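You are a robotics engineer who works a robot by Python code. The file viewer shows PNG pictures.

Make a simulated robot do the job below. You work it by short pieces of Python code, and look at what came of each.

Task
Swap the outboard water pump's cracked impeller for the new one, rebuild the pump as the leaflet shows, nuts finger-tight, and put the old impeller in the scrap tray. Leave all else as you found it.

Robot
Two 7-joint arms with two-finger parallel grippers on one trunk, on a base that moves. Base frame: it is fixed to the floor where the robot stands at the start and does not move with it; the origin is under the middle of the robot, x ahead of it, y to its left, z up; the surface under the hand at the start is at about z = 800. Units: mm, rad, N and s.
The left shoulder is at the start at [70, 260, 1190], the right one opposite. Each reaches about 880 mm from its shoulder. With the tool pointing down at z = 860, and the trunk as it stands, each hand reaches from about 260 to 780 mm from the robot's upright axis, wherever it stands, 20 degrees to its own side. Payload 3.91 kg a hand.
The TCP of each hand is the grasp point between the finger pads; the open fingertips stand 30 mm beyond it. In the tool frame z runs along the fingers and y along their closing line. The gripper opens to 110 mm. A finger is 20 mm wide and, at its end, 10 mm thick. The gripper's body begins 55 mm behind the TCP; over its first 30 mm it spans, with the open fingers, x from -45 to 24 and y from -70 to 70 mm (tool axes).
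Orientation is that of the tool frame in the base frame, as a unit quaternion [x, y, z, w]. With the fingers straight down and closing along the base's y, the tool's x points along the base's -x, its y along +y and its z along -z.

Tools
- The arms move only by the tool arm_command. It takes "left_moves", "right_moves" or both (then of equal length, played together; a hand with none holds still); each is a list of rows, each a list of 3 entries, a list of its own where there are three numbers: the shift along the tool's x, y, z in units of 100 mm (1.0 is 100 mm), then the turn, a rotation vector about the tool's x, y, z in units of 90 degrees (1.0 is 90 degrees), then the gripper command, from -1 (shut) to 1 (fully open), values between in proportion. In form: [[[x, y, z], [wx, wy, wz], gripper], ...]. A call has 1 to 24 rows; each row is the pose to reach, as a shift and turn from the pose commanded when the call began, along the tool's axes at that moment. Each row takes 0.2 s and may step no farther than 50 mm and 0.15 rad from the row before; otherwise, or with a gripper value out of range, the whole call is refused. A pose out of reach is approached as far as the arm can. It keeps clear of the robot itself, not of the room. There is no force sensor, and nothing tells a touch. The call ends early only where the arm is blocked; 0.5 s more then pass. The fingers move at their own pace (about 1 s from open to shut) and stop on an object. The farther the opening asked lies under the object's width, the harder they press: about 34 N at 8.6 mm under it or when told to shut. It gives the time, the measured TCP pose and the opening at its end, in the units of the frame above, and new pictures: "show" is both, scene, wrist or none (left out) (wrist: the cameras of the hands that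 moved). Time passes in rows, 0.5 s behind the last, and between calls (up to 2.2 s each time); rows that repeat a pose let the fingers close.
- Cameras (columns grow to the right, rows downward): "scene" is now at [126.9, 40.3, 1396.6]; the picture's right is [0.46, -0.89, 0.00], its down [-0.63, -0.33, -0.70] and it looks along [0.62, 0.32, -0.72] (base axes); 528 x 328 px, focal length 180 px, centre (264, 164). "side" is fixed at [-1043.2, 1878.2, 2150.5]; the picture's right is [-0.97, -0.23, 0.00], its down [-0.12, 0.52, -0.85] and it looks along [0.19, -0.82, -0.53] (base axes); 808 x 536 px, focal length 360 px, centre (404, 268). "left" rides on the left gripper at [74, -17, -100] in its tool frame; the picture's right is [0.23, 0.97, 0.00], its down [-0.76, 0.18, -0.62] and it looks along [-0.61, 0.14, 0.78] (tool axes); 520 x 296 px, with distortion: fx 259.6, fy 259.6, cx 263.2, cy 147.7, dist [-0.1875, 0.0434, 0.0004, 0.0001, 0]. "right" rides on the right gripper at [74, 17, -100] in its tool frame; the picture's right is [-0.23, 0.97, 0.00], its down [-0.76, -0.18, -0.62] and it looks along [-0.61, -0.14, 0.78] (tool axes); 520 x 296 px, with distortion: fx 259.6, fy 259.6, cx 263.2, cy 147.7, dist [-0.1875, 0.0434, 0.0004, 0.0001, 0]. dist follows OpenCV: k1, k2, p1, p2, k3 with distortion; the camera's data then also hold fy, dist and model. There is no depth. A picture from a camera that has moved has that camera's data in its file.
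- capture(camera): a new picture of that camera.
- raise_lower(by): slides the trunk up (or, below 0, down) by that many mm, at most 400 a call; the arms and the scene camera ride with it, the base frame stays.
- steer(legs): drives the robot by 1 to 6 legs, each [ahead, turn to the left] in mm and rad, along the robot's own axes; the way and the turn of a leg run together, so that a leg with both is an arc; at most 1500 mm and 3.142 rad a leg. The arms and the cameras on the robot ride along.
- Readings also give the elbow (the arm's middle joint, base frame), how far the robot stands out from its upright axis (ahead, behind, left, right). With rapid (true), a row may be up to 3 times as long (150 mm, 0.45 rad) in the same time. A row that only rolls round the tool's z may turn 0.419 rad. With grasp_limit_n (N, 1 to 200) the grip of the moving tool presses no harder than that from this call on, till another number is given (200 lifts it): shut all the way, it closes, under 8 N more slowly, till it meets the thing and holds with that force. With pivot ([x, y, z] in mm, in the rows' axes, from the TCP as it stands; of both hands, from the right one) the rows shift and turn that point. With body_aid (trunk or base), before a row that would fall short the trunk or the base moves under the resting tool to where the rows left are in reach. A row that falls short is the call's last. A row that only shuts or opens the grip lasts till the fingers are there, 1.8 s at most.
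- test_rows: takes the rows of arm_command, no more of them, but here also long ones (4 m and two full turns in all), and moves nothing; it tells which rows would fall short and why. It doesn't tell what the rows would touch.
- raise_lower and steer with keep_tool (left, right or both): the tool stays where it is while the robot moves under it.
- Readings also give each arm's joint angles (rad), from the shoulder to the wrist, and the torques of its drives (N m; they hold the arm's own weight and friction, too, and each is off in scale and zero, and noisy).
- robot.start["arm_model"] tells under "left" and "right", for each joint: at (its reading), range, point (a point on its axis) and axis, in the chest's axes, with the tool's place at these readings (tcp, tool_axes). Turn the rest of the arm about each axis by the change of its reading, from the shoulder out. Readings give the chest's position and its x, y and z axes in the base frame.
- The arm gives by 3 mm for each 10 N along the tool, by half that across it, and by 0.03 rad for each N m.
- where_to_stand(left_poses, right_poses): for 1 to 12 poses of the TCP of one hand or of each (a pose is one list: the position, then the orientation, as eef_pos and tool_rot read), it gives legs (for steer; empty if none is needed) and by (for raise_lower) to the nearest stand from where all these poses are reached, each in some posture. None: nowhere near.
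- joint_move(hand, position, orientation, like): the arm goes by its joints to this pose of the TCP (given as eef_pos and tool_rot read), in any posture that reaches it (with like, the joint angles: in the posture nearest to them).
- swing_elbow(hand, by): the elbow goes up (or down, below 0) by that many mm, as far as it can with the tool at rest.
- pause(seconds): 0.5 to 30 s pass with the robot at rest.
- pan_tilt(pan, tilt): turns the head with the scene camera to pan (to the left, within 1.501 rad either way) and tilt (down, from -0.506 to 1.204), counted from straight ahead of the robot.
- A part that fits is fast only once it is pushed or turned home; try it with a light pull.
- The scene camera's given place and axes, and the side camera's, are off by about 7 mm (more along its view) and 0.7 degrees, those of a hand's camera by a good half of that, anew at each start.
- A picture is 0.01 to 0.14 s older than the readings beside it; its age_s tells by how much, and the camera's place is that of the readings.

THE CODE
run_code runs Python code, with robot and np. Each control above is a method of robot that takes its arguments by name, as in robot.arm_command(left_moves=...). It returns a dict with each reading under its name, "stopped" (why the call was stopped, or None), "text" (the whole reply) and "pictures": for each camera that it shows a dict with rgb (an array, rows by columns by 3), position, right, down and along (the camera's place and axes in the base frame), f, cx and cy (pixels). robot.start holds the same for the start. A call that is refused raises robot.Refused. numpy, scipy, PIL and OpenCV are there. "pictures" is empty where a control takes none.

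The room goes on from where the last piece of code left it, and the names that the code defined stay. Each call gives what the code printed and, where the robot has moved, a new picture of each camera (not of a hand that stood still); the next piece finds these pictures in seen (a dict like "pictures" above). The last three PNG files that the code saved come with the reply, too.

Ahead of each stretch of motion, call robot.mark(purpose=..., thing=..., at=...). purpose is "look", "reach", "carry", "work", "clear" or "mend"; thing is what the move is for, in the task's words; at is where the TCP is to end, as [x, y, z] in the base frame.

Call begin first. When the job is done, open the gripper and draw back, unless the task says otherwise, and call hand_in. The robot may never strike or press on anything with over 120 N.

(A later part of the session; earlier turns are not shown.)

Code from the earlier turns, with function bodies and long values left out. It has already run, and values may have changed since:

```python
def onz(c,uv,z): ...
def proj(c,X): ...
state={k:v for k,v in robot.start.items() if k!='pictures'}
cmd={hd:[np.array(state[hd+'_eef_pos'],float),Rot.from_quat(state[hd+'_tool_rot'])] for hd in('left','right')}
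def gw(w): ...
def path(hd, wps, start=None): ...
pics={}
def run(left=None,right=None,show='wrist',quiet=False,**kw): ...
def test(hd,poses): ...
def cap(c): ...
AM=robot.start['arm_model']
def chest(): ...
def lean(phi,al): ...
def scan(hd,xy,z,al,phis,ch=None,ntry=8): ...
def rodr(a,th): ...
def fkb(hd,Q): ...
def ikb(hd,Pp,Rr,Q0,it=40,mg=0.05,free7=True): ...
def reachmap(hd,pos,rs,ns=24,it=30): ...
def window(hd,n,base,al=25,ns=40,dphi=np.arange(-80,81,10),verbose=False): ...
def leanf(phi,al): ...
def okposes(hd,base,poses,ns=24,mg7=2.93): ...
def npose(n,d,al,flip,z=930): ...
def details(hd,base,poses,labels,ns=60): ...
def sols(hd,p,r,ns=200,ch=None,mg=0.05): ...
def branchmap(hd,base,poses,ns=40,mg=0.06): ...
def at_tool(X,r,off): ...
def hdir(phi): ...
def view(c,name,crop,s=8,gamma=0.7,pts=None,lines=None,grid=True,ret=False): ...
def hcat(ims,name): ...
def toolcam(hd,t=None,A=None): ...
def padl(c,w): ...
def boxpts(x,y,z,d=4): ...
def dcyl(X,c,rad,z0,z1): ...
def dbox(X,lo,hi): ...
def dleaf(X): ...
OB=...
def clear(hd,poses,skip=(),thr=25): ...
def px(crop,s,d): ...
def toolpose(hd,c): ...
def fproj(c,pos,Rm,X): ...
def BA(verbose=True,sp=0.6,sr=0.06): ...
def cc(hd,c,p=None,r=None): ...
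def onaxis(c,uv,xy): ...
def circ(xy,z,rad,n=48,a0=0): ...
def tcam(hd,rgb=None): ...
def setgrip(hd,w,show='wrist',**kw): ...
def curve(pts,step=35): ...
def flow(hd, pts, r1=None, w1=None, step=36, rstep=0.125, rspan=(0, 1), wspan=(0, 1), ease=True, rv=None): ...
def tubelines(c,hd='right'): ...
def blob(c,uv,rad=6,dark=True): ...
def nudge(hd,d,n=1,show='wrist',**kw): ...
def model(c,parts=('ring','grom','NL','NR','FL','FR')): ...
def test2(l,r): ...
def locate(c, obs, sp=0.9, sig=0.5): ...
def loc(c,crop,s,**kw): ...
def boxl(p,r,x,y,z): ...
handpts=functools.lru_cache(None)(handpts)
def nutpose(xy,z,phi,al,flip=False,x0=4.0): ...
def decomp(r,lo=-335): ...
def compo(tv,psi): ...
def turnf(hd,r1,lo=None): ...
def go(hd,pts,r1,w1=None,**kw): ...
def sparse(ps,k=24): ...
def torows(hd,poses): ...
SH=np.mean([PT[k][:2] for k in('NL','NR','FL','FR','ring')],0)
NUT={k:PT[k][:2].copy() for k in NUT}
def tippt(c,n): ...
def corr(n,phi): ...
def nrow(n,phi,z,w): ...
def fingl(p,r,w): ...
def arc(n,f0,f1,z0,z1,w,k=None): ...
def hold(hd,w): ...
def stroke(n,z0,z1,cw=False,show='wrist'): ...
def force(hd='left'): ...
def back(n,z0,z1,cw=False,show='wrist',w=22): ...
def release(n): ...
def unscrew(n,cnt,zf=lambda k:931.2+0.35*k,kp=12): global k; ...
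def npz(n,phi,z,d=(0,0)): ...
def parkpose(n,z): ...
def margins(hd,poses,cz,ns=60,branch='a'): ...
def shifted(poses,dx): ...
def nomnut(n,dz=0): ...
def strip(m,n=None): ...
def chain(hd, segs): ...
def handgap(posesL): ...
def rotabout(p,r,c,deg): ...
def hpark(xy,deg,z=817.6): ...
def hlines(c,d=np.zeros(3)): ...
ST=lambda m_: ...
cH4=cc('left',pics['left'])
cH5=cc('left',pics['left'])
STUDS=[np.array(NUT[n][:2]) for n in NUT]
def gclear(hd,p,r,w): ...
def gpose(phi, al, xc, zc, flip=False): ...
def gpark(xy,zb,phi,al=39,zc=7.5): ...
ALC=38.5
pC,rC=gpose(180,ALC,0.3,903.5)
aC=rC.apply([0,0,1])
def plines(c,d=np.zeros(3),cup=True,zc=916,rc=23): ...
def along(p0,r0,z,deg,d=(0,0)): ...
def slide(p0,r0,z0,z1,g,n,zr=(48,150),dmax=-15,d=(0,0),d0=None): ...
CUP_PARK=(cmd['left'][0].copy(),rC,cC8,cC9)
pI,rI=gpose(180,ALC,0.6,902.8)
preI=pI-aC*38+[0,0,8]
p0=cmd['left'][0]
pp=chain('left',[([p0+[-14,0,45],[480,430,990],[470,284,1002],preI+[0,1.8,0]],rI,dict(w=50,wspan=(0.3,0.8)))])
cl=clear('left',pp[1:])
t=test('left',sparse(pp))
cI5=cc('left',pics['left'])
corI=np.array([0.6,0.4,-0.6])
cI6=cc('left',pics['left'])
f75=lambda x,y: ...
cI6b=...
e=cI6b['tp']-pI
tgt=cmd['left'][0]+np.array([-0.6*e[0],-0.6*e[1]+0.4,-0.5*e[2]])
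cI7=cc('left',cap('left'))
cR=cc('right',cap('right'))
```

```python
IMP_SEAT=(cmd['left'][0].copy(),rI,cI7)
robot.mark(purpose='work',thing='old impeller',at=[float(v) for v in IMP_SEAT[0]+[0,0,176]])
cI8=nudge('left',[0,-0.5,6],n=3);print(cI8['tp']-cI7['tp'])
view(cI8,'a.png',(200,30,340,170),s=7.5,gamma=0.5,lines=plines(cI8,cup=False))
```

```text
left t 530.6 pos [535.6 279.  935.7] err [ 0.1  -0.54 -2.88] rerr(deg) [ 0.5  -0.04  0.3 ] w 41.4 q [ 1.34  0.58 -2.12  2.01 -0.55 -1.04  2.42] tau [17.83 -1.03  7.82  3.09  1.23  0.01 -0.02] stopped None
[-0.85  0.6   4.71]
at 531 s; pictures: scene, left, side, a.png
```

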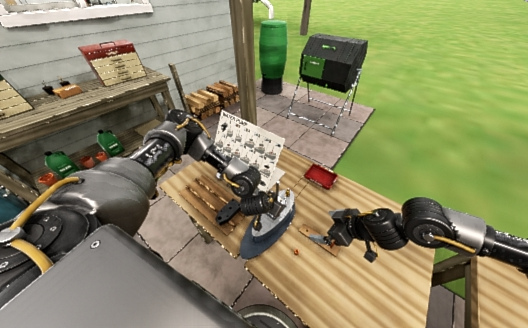

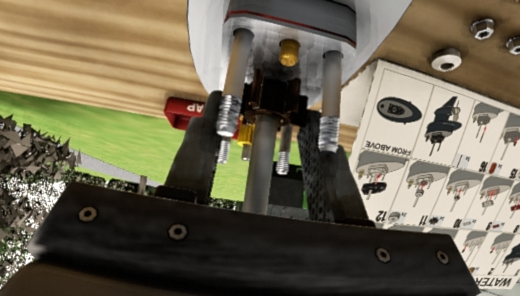

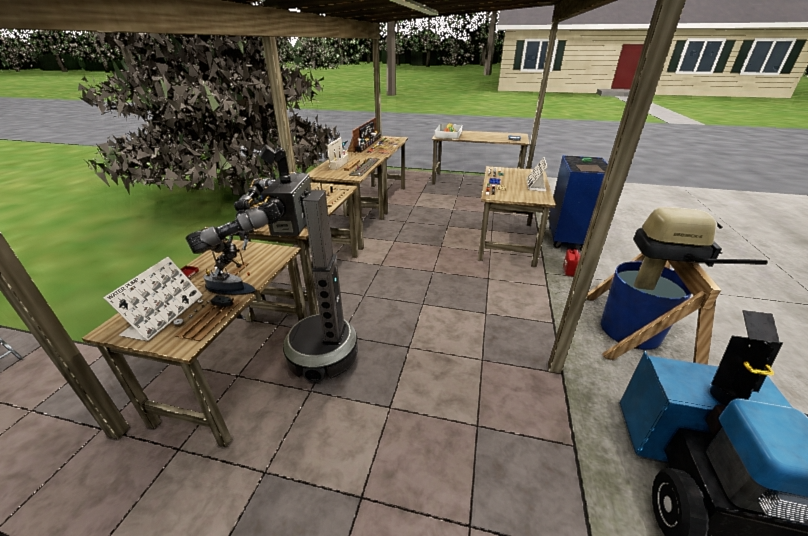

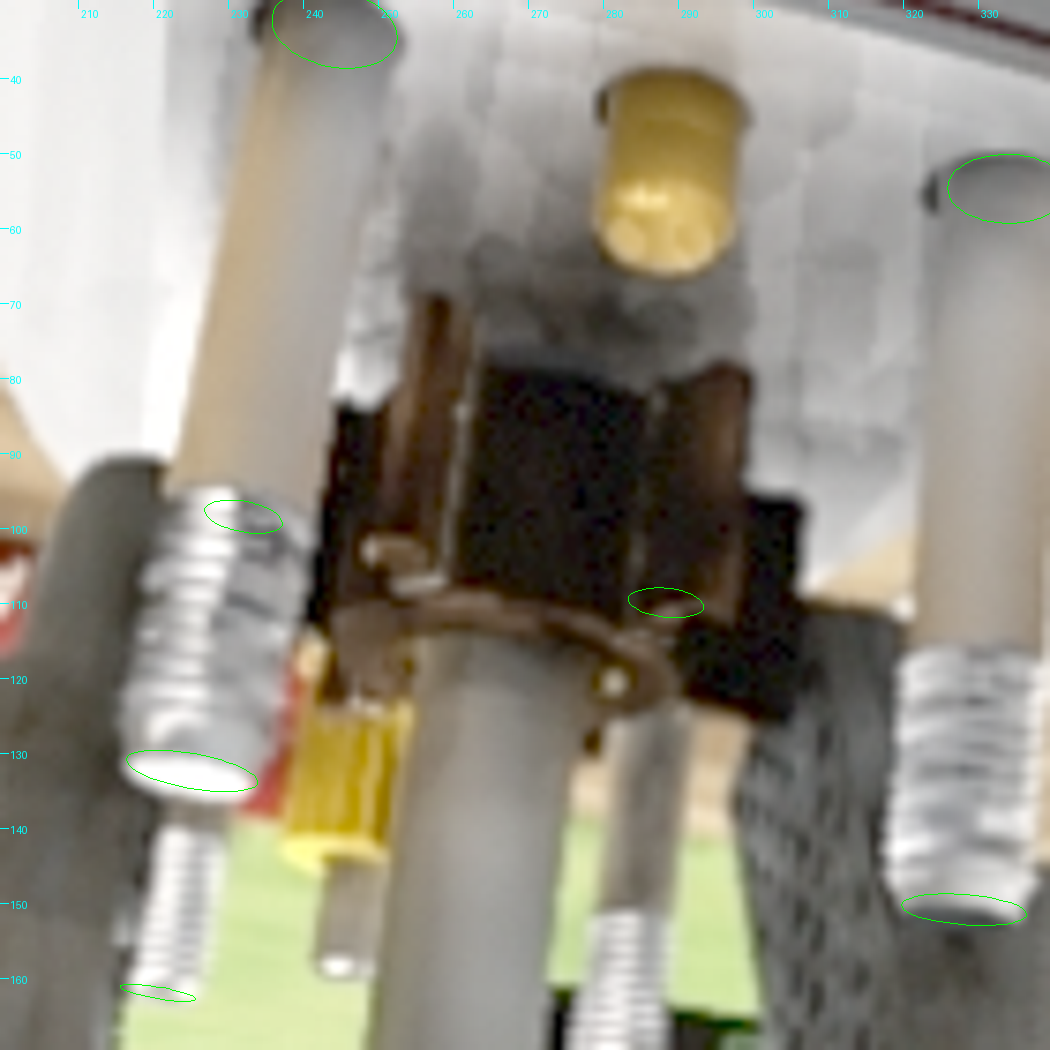

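```python
# dowel
for c_,top,foot in((cI6b,f75(665,300),f75(677,185)),):
    F=onz(c_,foot,896);print('dowel foot',F,'top',onaxis(c_,top,F[:2]))
DOW=[np.array([510.2,279.3]),np.array([581.8,278.7])]
def gclear2(hd,p,r,w):
    H=handpts(hd,w);F=r.apply(H['fing'])+p;B=np.vstack([r.apply(H[k])+p for k in('body','cam','wrist')])
    ds=min(dcyl(F,s,3.8,880,939.6).min() for s in STUDS);dd=min(dcyl(F,s,3.9,880,906).min() for s in DOW);db=dcyl(B,SH,6,880,1064).min()
    return ds,dd,db,F[:,2].min()-896
def contact(p,r,z0=896,z1=914):
    z=np.arange(z0,z1+.01,.25);T=r.inv().apply(np.c_[np.full(len(z),SH[0]),np.full(len(z),SH[1]),z]-p);return ((abs(T[:,0])<=10)&(T[:,2]<=30)).sum()*.25
res=[]
for phi in(-134,-131,-128,-125):
  for al in(44,50,56,62,68):
    for xc in(-6,-4,-2,0):
      for zc in(898,900,902,904):
        p,r=gpose(phi,al,xc,zc,True);ct=contact(p,r)
        if ct<7: continue
        g=np.minimum(gclear2('right',p,r,41.5),gclear2('right',p,r,45));res.append((round(g.min(),1),phi,al,xc,zc,ct,tuple(g.round(1))))
for x in sorted(res,reverse=True)[:10]: print([np.round(v,1).tolist() for v in x])
```

```text
dowel foot [511.19 279.38 896.  ] top (array([511.17, 279.5 , 903.38]), np.float64(0.11795693772088126))
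[2.8, -131, 68, -2, 902, 7.2, [2.9, 2.8, 62.1, 6.0]]
[1.4, -131, 68, 0, 904, 10.0, [1.4, 5.4, 60.1, 8.0]]
[1.4, -131, 68, 0, 902, 12.0, [1.4, 3.6, 60.1, 6.0]]
[1.4, -131, 68, 0, 900, 14.0, [1.4, 1.7, 60.1, 4.0]]
[1.1, -134, 68, -2, 902, 7.2, [1.1, 3.4, 62.1, 6.0]]
[1.1, -134, 68, -2, 900, 9.2, [1.1, 1.5, 62.1, 4.0]]
[1.0, -131, 68, -2, 900, 9.2, [2.9, 1.0, 62.1, 4.0]]
[1.0, -131, 56, -6, 898, 7.2, [1.5, 1.0, 36.9, 2.0]]
[0.9, -128, 68, 0, 904, 10.0, [0.9, 4.9, 60.1, 8.0]]
[0.9, -128, 68, 0, 902, 12.0, [0.9, 3.0, 60.1, 6.0]]
at 531 s; pictures: none, as the robot has not moved
```

```python
DOW=[np.array([511.0,279.4]),np.array([581.0,278.7])]
def gclear2(hd,p,r,w):
    H=handpts(hd,w);F=r.apply(H['fing'])+p;B=np.vstack([r.apply(H[k])+p for k in('body','cam','wrist')])
    ds=min(dcyl(F,s,3.8,880,939.6).min() for s in STUDS);dd=min(dcyl(F,s,3.9,880,903.8).min() for s in DOW)
    return ds,dd,B[:,2].min()-896,F[:,2].min()-896
res=[]
for phi in(-132,-131,-130,-129):
  for al in(58,61,64,66):
    for xc in(-5,-4,-3,-2):
      for zc in(898.5,899.5,900.5):
        p,r=gpose(phi,al,xc,zc,True);ct=contact(p,r)
        if ct<7: continue
        g=np.minimum(gclear2('right',p,r,41.5),gclear2('right',p,r,45));res.append((round(g[:2].min(),1),phi,al,xc,zc,ct,tuple(g.round(1))))
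for x in sorted(res,reverse=True)[:10]: print([np.round(v,1).tolist() for v in x])
limR=np.array(AM['right']['range'])
def bestq(hd,p,r,dz=0,like=None):
    c_,C_=chest();Q,_=sols(hd,p,r,ch=(c_+[0,0,dz],C_),mg=0.0)
    if not len(Q): return None
    lim=np.array(AM[hd]['range']);m=np.minimum(Q-lim[:,0],lim[:,1]-Q).min(1)
    if like is not None:
        k=(np.sign(Q[:,2])==np.sign(like[2]))&(Q[:,0]>0.3)
        if k.any(): Q,m=Q[k],m[k]
    return round(m.max(),2),Q[m.argmax()]
qR=np.array(state['right_joint angles'])
p,r=gpose(-130.5,64,-3,899.5,True)
for z in(0,60,120,176): print(z,bestq('right',p+[0,0,z],r,like=qR))
for phi in(-130,-150,-170,170):
    p,r=gpose(phi,64,-3,899.5,True);p=p+np.array([750,-156,799])-np.r_[SH[:2],896]
    print(phi,[bestq('right',p,r,dz,like=qR) for dz in(0,-90)])
```

```text
[2.9, -131, 66, -3, 900.5, 7.0, [2.9, 3.4, 7.1, 4.5]]
[2.6, -132, 66, -3, 900.5, 7.0, [2.6, 3.6, 7.1, 4.5]]
[2.6, -132, 66, -3, 899.5, 8.0, [2.6, 2.7, 6.1, 3.5]]
[2.5, -131, 66, -3, 899.5, 8.0, [2.9, 2.5, 6.1, 3.5]]
[2.4, -131, 66, -2, 900.5, 9.2, [2.4, 3.9, 7.1, 4.5]]
[2.4, -131, 66, -2, 899.5, 10.2, [2.4, 3.0, 6.1, 3.5]]
[2.4, -131, 64, -3, 900.5, 7.5, [2.4, 4.0, 10.3, 4.5]]
[2.4, -131, 64, -3, 899.5, 8.5, [2.4, 3.1, 9.3, 3.5]]
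[2.2, -130, 66, -2, 900.5, 9.2, [2.2, 3.6, 7.1, 4.5]]
[2.2, -130, 66, -2, 899.5, 10.2, [2.2, 2.8, 6.1, 3.5]]
0 (np.float64(0.41), array([ 0.69,  0.01, -1.68,  1.41,  0.45, -0.74, -2.32]))
60 (np.float64(0.44), array([ 0.75,  0.04, -1.63,  1.59,  0.41, -0.9 , -2.34]))
120 (np.float64(0.45), array([ 0.87,  0.05, -1.62,  1.74,  0.3 , -1.06, -2.22]))
176 (np.float64(0.45), array([ 1.02,  0.05, -1.58,  1.84, -0.02, -1.18, -1.88]))
-130 [(np.float64(0.96), array([ 0.7 ,  0.67, -1.55,  0.99,  0.24,  0.31, -2.03])), (np.float64(0.99), array([ 0.83,  0.87, -1.57,  1.37,  0.14,  0.11, -2.  ]))]
-150 [(np.float64(0.99), array([ 0.65,  0.67, -1.57,  1.19,  0.43, -0.17, -1.95])), (np.float64(0.97), array([ 0.78,  0.84, -1.6 ,  1.55,  0.35, -0.36, -1.95]))]
-170 [(np.float64(0.89), array([ 0.51,  0.55, -1.36,  1.25,  0.57, -0.52, -2.08])), (np.float64(0.89), array([ 0.66,  0.71, -1.48,  1.6 ,  0.57, -0.77, -2.07]))]
170 [(np.float64(0.71), array([ 0.73,  0.42, -1.81,  1.16,  0.75, -1.03, -1.72])), (np.float64(0.61), array([ 0.93,  0.54, -1.95,  1.51,  0.85, -1.26, -1.81]))]
at 531 s; pictures: none, as the robot has not moved
```

```python
base=IMP_SEAT[0]+[0.7,-0.9,0]
pp=slide(base,rI,6,40,-1.0,3)+slide(base,rI,40,142,-1.0,5,d=(-0.6,0.8),d0=(0,0))
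print(test('left',pp))
run(left=pp)
cI9=cc('left',pics['left']);print(cI9['tp']-cI7['tp'])
view(cI9,'a.png',(200,30,340,170),s=7.5,gamma=0.5)
cR=cc('right',cap('right'));cBare=cR;view(cR,'b.png',(245,80,335,145),s=12,gamma=0.7)
view(cH5,'c.png',(0,0,260,230),s=4,gamma=0.8,lines=[proj(cH5,[[x,y,817.7] for y in range(480,660,10)]) for x in(392,402,452,462)])
```

```text
every row is in reach
left t 532.7 pos [ 536.5  281.1 1075.5] err [ 0.59 -1.17  0.92] rerr(deg) [0.18 0.15 0.13] w 41.4 q [ 1.65  0.71 -2.    2.27 -0.84 -0.76  2.47] tau [17.04 -1.9   7.12  0.82  0.99 -0.05 -0.01] stopped None
[ -0.24   2.02 143.93]
at 533 s; pictures: scene, left, side, a.png, b.png, c.png
```

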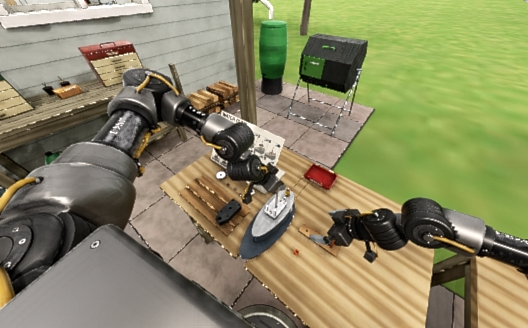

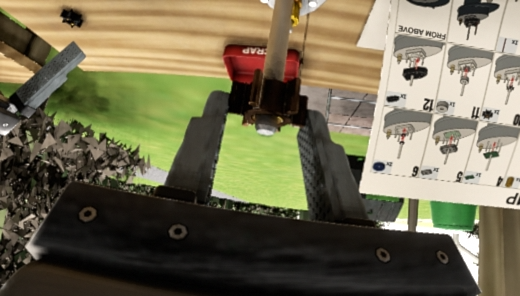

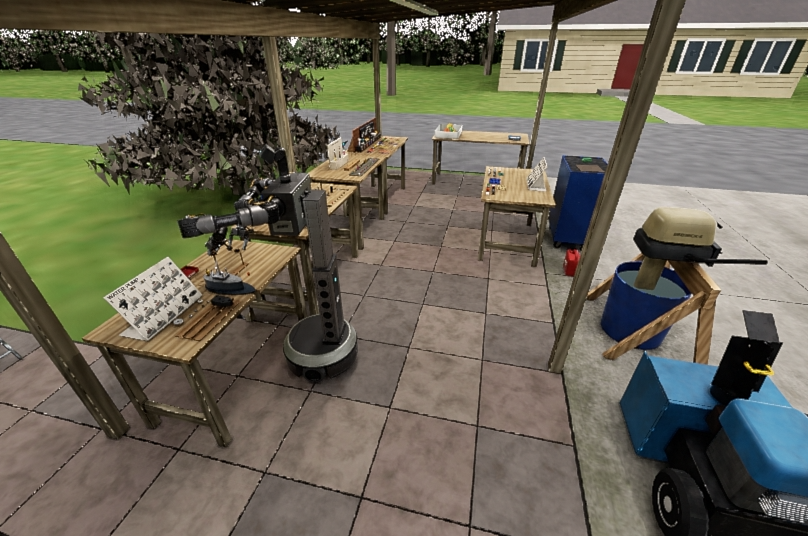

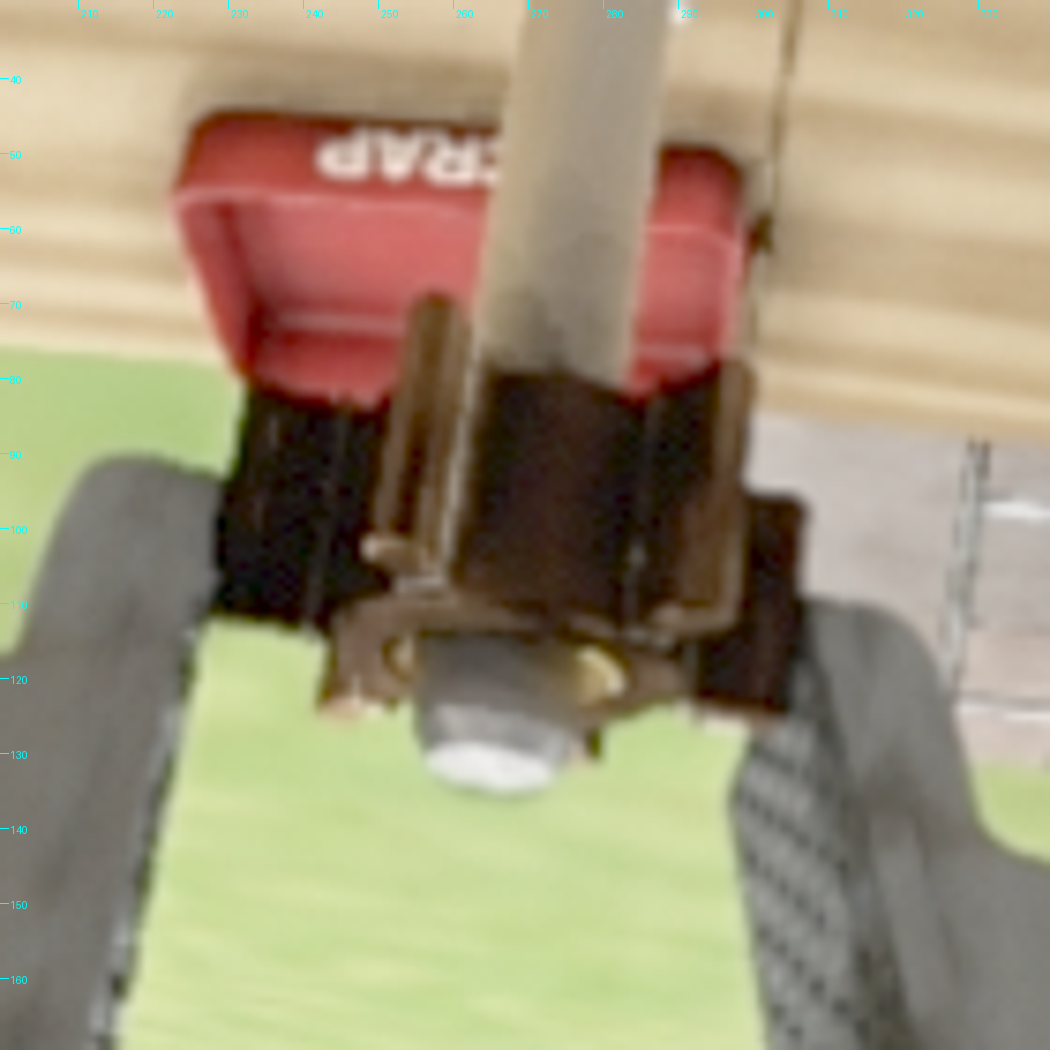

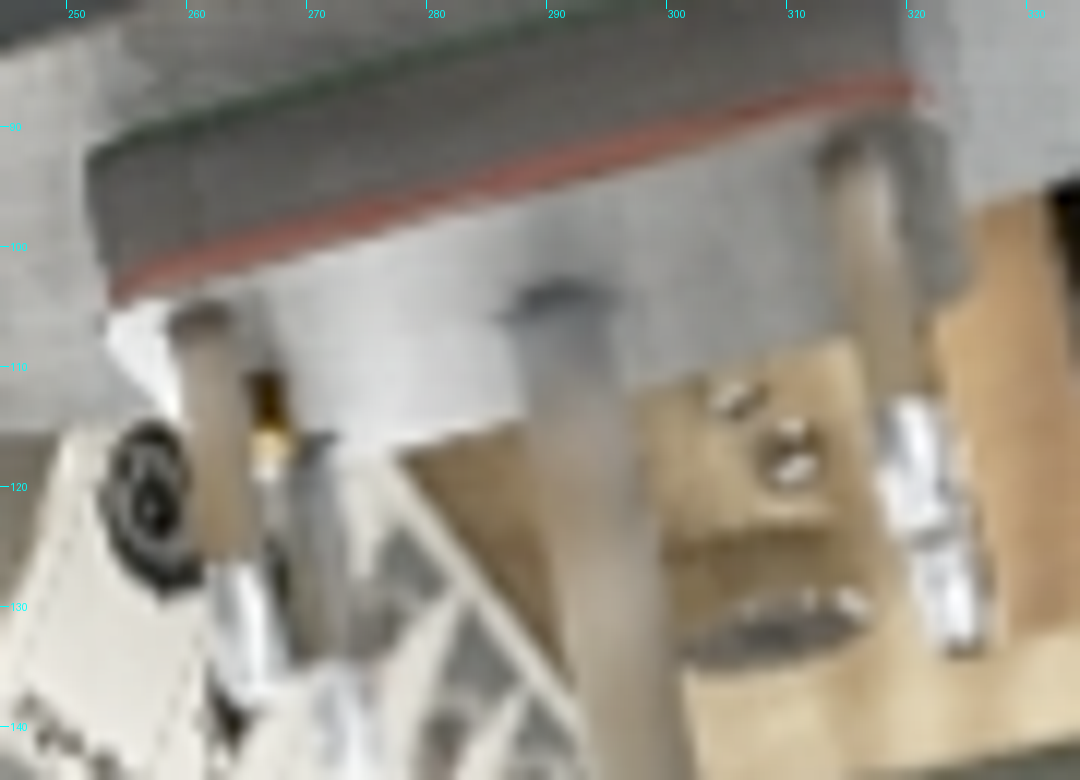

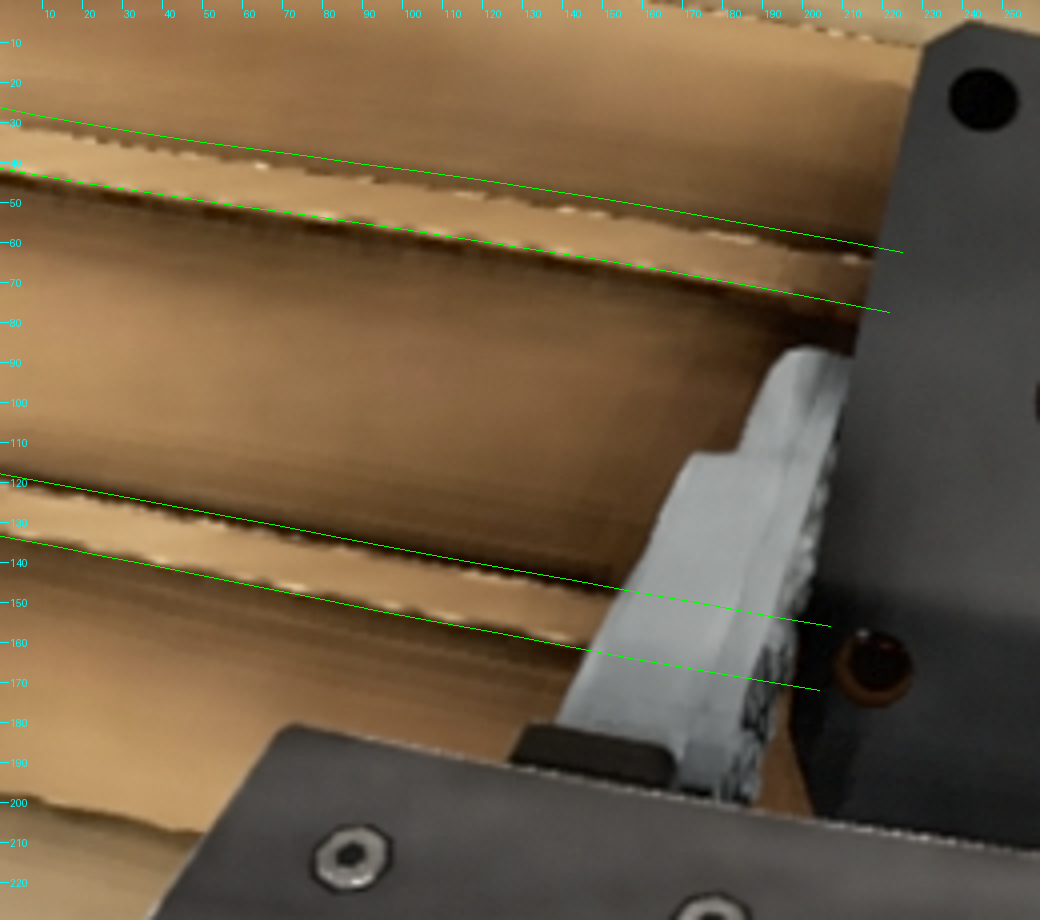

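```python
OPARK=np.array([426.0,575,807.7])
pOp=IMP_SEAT[0]+[0.7,0,0]+OPARK-np.r_[SH[:2],896]
pp2=slide(base,rI,142,177,-1.0,2,d=(-0.6,0.8))
sv=cmd['left'];cmd['left']=[pp2[-1][0],pp2[-1][1]]
p2=chain('left',[([pp2[-1][0]+[-25,70,0],[430,540,960],pOp+[0,0,60],pOp+[0,0,14]],rI,dict(rspan=(0.2,0.7)))])
cmd['left']=sv
cl=clear('left',[(p,r,gw(50)) for p,r,g in p2[2:]+[(pOp,rC,0)]],skip=('cup',));t=test('left',sparse(pp2+p2));print(len(p2),t,cl)
assert 'every row' in t and min(v[0] for v in cl.values())>4
robot.mark(purpose='carry',thing='old impeller',at=[float(v) for v in pOp])
run(left=pp2+[pp2[-1]]+p2)
cO1=cc('left',pics['left']);print(cO1['tp']-cI7['tp']+np.r_[SH[:2],896])
view(cO1,'a.png',(130,0,390,200),s=4,gamma=0.7,grid=False,lines=[proj(cO1,[[x,y,817.7] for y in range(500,660,10)]) for x in(393,401,452,460)])
```

```text
14 every row is in reach {('fing', 'board'): (8.6, 12), ('fing', 'table'): (15.6, 12)}
left t 536.6 pos [415.8 575.6 859. ] err [-0.43 -0.43  0.72] rerr(deg) [ 0.07 -0.14  0.15] w 41.4 q [ 0.92  1.24 -2.05  1.65  0.23 -0.29  1.5 ] tau [ 9.34 10.61  5.09  0.88  1.48  0.29 -0.04] stopped None
[424.75 575.88 822.51]
at 537 s; pictures: scene, left, side, a.png
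```

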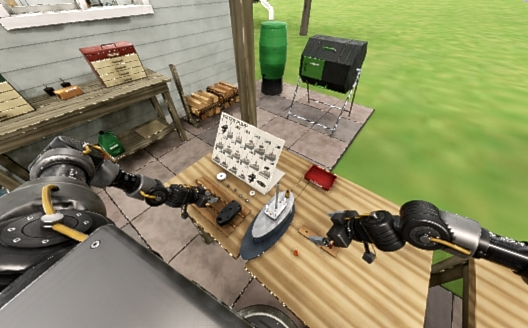

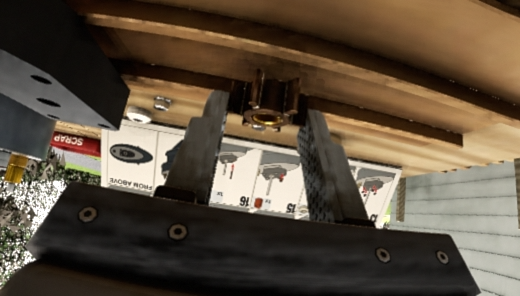

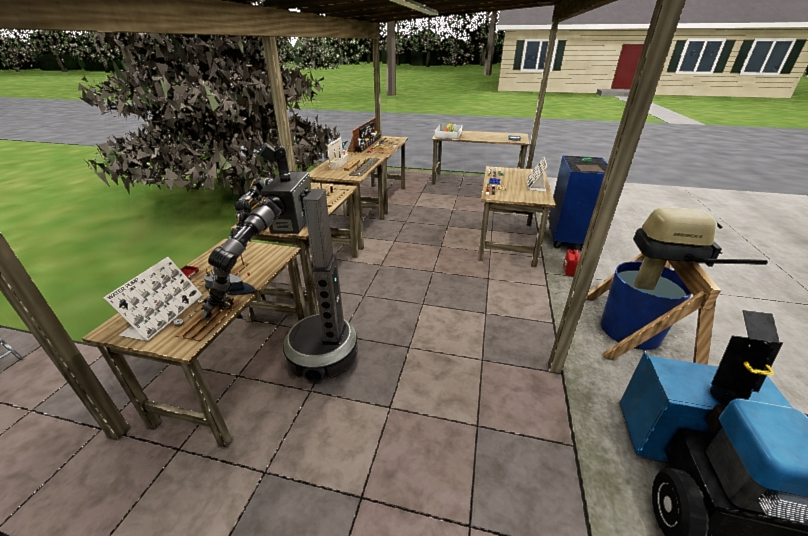

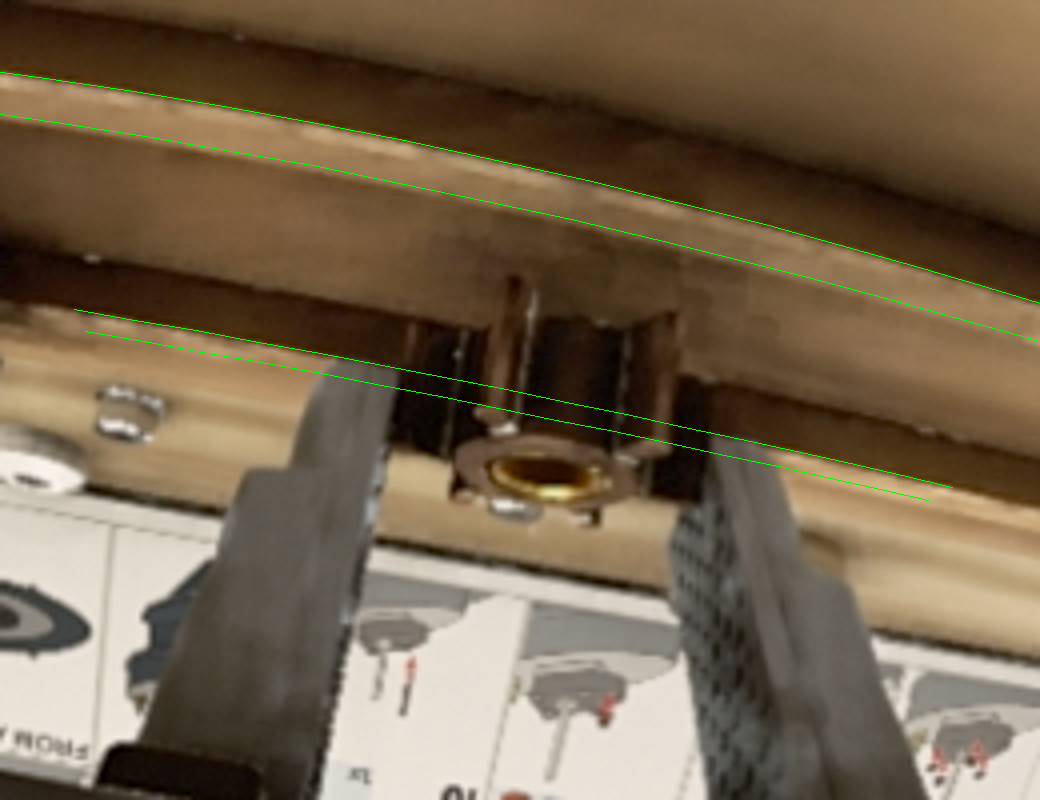

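```python
pOp=pOp+[1.0,0,0]
run(left=path('left',[dict(p=pOp+[0,0,3],n=2),dict(p=pOp+[0,0,-0.8],n=2)]))
cO2=cc('left',pics['left']);print(cO2['tp']-cI7['tp']+np.r_[SH[:2],896])
view(cO2,'a.png',(190,30,350,160),s=6,gamma=0.6,grid=False)
# the new impeller, from the left camera's earlier pictures
for c_,crop in((cI9,(55,3,90,35)),(cH4,(455,62,490,94))):
    print(onz(c_,blob(c_,((crop[0]+crop[2])/2,(crop[1]+crop[3])/2),12),808))
hcat([view(c_,'',crop,s=15,gamma=0.6,ret=True) for c_,crop in((cI9,(55,3,90,35)),(cH4,(455,62,490,94)))],'b.png')
```

```text
left t 537.7 pos [417.3 574.  843.7] err [ 0.07 -2.03  0.22] rerr(deg) [ 0.07 -0.14  0.15] w 41.4 q [ 0.89  1.2  -2.05  1.6   0.25 -0.29  1.51] tau [ 8.77 10.17  5.    0.5   1.65  0.23 -0.06] stopped None
[427.1  574.89 807.64]
[ 748.7  -149.79  808.  ]
[ 746.84 -150.15  808.  ]
at 538 s; pictures: scene, left, side, a.png, b.png
```

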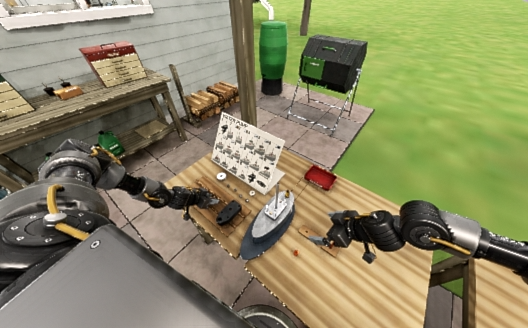

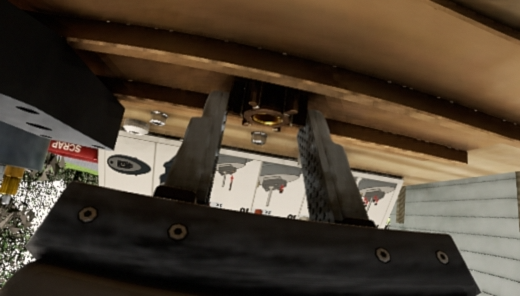

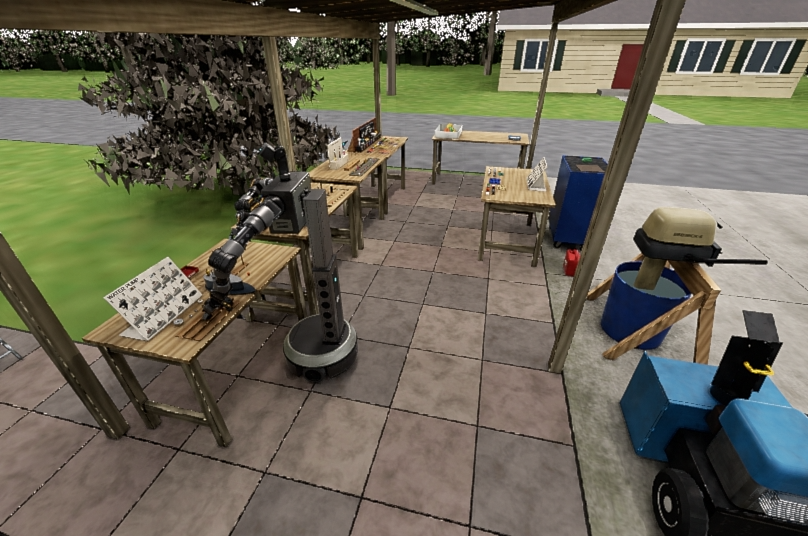

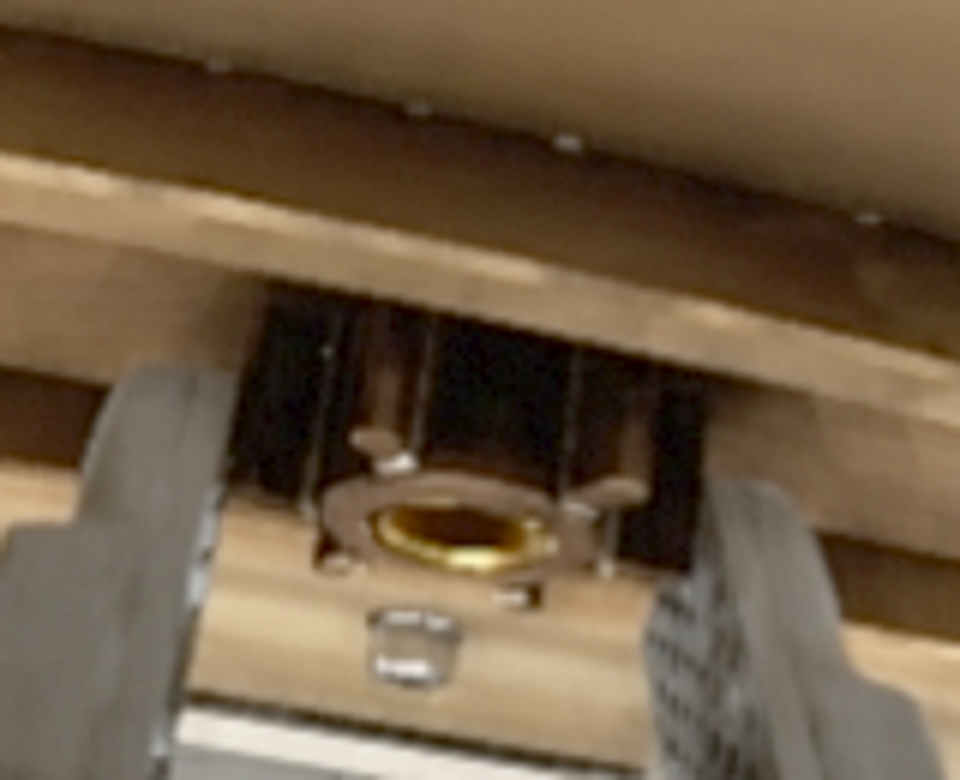

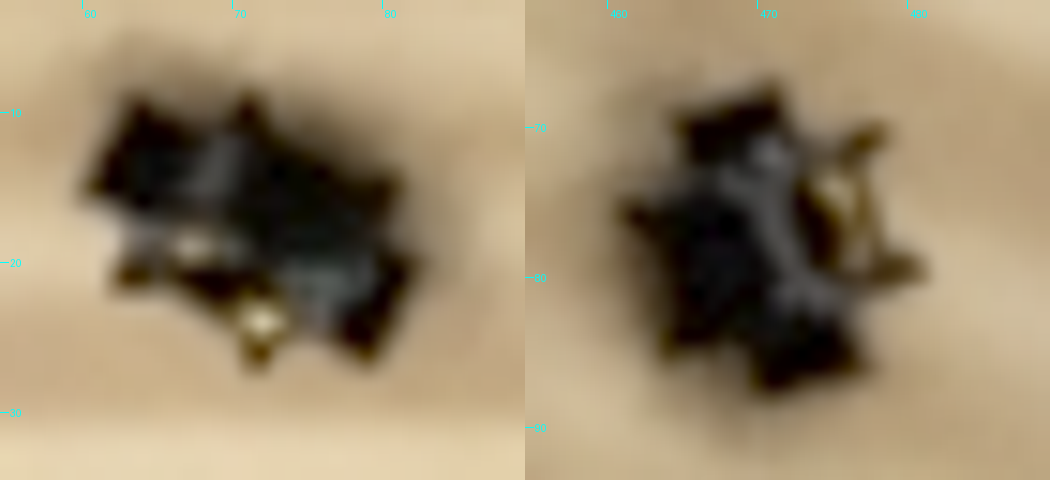

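```python
run(left=path('left',[dict(p=pOp+[0,0,-1.9],n=1)]),show='none')
robot.mark(purpose='clear',thing='old impeller',at=[float(v) for v in CUP_PARK[0]-aC*40+[0,0,15]])
setgrip('left',52);cO3=cc('left',cap('left'));OLD_PARK=(cmd['left'][0].copy(),rI,cO2,cO3)
print(cO3['tp']-cI7['tp']+np.r_[SH[:2],896])
OB['oldP']=lambda X:dcyl(X,[427,575],21,800,826);OB.pop('cup',None)
preCp=CUP_PARK[0]-aC*40+[0,0,15];p0=cmd['left'][0]
pp=chain('left',[([p0+[-6,0,45],[470,645,900],preCp],rC,dict(w=57,wspan=(0.3,0.8)))])
cl=clear('left',pp[1:]);t=test('left',sparse(pp));print(len(pp),t,cl)
assert 'every row' in t and min([v[0] for v in cl.values()]+[99])>3.5
run(left=pp)
cC10=cc('left',pics['left'])
hcat([view(c,'',(200,40,340,160),s=4,gamma=0.6,grid=False,ret=True) for c in(cO2,cO3)],'a.png')
NEWI=np.array([747.8,-150.0,799.5])
ALN_=64.5
pN0,rN0=gpose(-131,ALN_,-2.6,899.8,True);aN=rN0.apply([0,0,1])
pNp=pN0+NEWI-np.r_[SH[:2],896]
preN=pNp-aN*25+[0,0,45]
pr=chain('right',[([[610,-30,1000],preN+[-20,-10,40],preN],rN0,dict(w=54,rspan=(0,0.9)))])
print(len(pr),test('right',sparse(pr+[(pNp,rN0,gw(54))])),clear('right',pr+[(pNp,rN0,gw(54))],thr=40))
print([ (p.round(0).tolist(),np.round(r.apply([0,0,1]),2).tolist(),np.round(r.apply([1,0,0]),2).tolist()) for p,r,g in pr[::4]])
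```

```text
left t 538.2 pos [416.5 574.7 841.8] err [-0.73 -1.33 -0.58] rerr(deg) [ 0.18 -0.29  0.18] w 41.4 q [ 0.88  1.2  -2.05  1.6   0.26 -0.29  1.5 ] tau [ 8.12  9.54  4.32  1.16  0.94  0.37 -0.08] stopped None
left t 538.8 pos [416.9 575.2 841. ] err [-0.33 -0.83 -1.38] rerr(deg) [-0.04  0.22  0.11] w 52.4 q [ 0.89  1.2  -2.05  1.6   0.25 -0.28  1.51] tau [ 8.81 10.31  4.77  0.46  1.58  0.46 -0.01] stopped None
[425.55 575.6  805.23]
7 every row is in reach {}
left t 540.8 pos [523.4 658.7 883.5] err [ 0.35 -0.5   1.89] rerr(deg) [-0.04  0.22  0.11] w 57.8 q [ 1.06  1.1  -1.95  1.23 -0.04  0.01  1.61] tau [13.12  8.73  5.88 -1.04  1.67  0.24 -0.09] stopped None
22 every row is in reach {('fing', 'table'): (4.3, 22), ('body', 'table'): (9.3, 22), ('wrist', 'table'): (29.5, 22)}
[([546.0, 57.0, 1004.0], [0.1, 0.59, -0.8], [0.03, -0.81, -0.59]), ([584.0, 5.0, 1001.0], [0.22, 0.62, -0.75], [0.54, -0.72, -0.44]), ([618.0, -48.0, 990.0], [0.33, 0.65, -0.69], [0.86, -0.51, -0.07]), ([647.0, -101.0, 966.0], [0.43, 0.67, -0.61], [0.89, -0.22, 0.39]), ([674.0, -154.0, 941.0], [0.53, 0.68, -0.52], [0.64, 0.09, 0.76]), ([709.0, -190.0, 896.0], [0.59, 0.68, -0.43], [0.28, 0.32, 0.9])]
at 541 s; pictures: scene, left, side, a.png
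```

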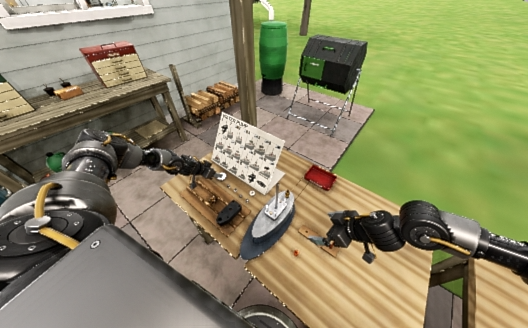

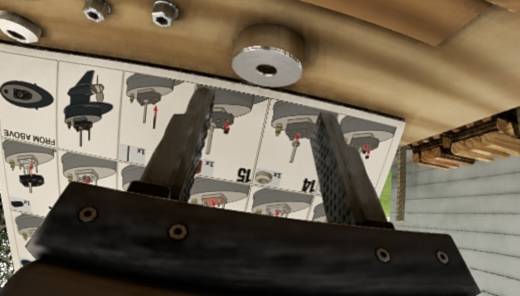

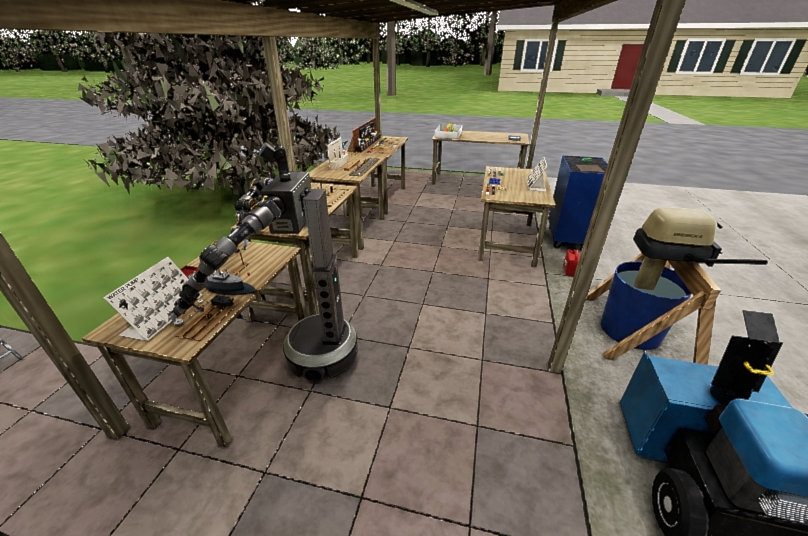

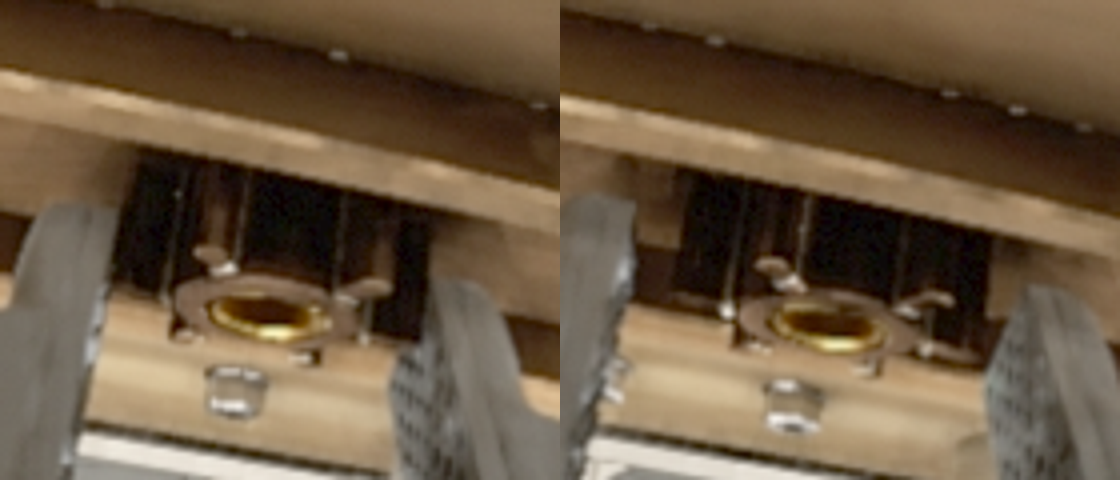

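```python
robot.mark(purpose='reach',thing='new impeller',at=[float(v) for v in pNp])
run(right=pr)
cN1=cc('right',pics['right']);print(cN1['tp']-preN)
def ilines(c,X,h=18,rad=20.5):
    return [proj(c,l) for l in(circ(X,X[2],rad),circ(X,X[2]+h,rad),circ(X,X[2]+h,6.5))]
uv=proj(cN1,[NEWI+[0,0,9]])[0];print(uv)
u,v=int(uv[0]),int(uv[1])
view(cN1,'a.png',(u-45,v-40,u+45,v+40),s=12,gamma=0.55,lines=ilines(cN1,NEWI))
```

```text
right t 545.5 pos [ 716.  -187.2  884. ] err [-0.35 -1.02  3.  ] rerr(deg) [ 0.08 -0.05  0.08] w 54.0 q [ 0.99  0.78 -2.12  1.26  0.56  0.08 -1.76] tau [17.81  6.11  5.73  0.12  1.89 -0.22  0.28] stopped None
[-0.13 -1.03  2.86]
274.1860561638453
Traceback (most recent call last):
  File "code124", line 8, in <module>
    u,v=int(uv[0]),int(uv[1])
            ~~^^^
IndexError: invalid index to scalar variable.
at 546 s; pictures: scene, right, side
```

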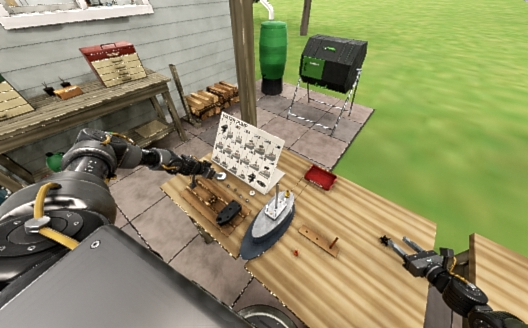

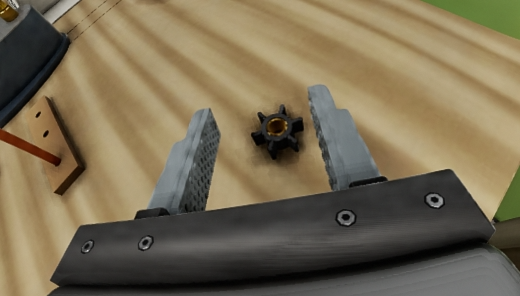

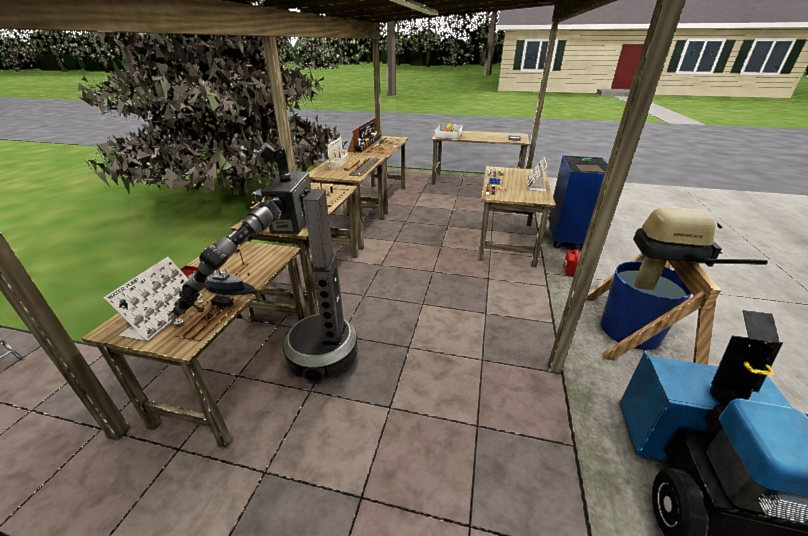

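```python
uv=proj(cN1,NEWI+[0,0,9]);print(uv)
u,v=int(uv[0]),int(uv[1])
view(cN1,'a.png',(u-40,v-40,u+40,v+40),s=13,gamma=0.55,lines=ilines(cN1,NEWI))
print(u-40,v-40)
```

```text
[274.19 130.78]
234 90
at 546 s; pictures: a.png
```

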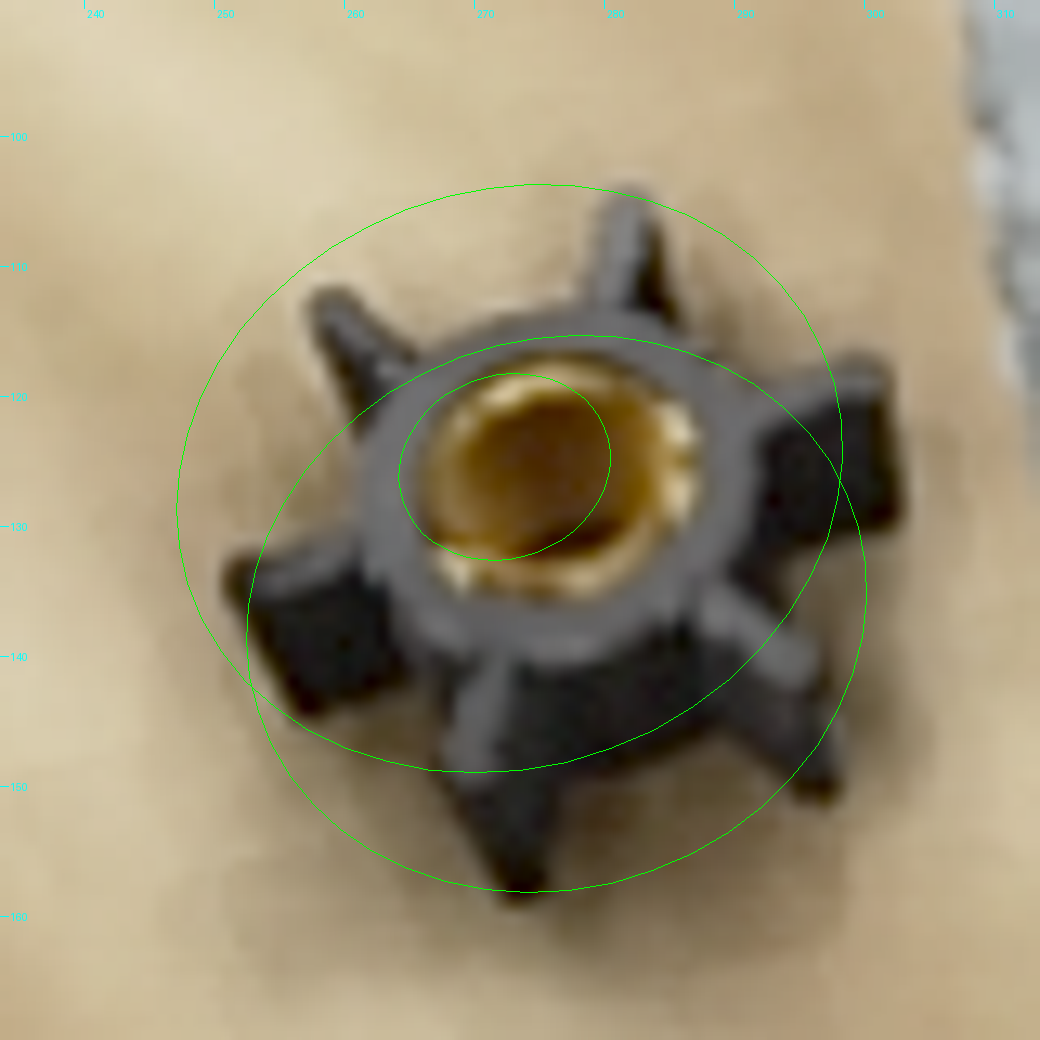

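```python
f13=lambda x,y:(234+x/13-0.5,90+y/13-0.5)
tips=[f13(*q) for q in((632,205),(868,378),(795,672),(470,755),(243,580),(332,305))]
X=np.array([onz(cN1,t,817.5) for t in tips]);cen=X.mean(0);d=X[:,:2]-cen[:2];ang=np.degrees(np.arctan2(d[:,1],d[:,0]))
print(cen,onz(cN1,f13(560,478),817.5),np.hypot(*d.T),ang,(ang%60))
bt=[f13(*q) for q in((815,785),(520,885),(310,698),(880,515))];Xb=np.array([onz(cN1,t,799.5) for t in bt]);print(Xb[:,:2]-X[[2,3,4,1],:2])
NEWI=np.r_[(cen[:2]+onz(cN1,f13(560,478),817.5)[:2])/2,799.5]
a0=np.mean((ang+131-90+30)%60-30);print('vane offset',a0)
PHN=-131+a0
pNg,rNg=gpose(PHN,ALN_,-2.6,899.8,True);pNg=pNg+NEWI-np.r_[SH[:2],896]
corN=np.array([0.2,0.8,-1.5]);aNg=rNg.apply([0,0,1])
run(right=flow('right',[pNg+corN-aNg*4+[0,0,26],pNg+corN+[0,0,8]],rNg,52))
cN2=cc('right',pics['right']);print(cN2['tp']-pNg)
view(cN2,'a.png',(200,50,340,170),s=7.5,gamma=0.6,lines=ilines(cN2,NEWI))
```

```text
[ 749.08 -152.98  817.5 ] [ 749.2  -153.36  817.5 ] [19.81 19.77 20.12 18.89 19.85 19.76] [  27.31  -33.43  -93.7  -153.35  147.71   87.53] [27.31 26.57 26.3  26.65 27.71 27.53]
[[ 0.49  1.06]
 [-0.55 -0.3 ]
 [ 0.59  0.53]
 [ 0.04  0.89]]
vane offset 8.010858000508184
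right t 546.7 pos [ 733.9 -175.1  833.7] err [-1.62 -1.45  1.96] rerr(deg) [0.27 0.06 0.13] w 51.9 q [ 0.86  0.59 -2.05  0.81  0.59  0.4  -1.68] tau [18.87  5.44  4.1  -0.98  1.84 -0.3   0.21] stopped None
[-0.89 -0.56  7.84]
at 547 s; pictures: scene, right, side, a.png
```

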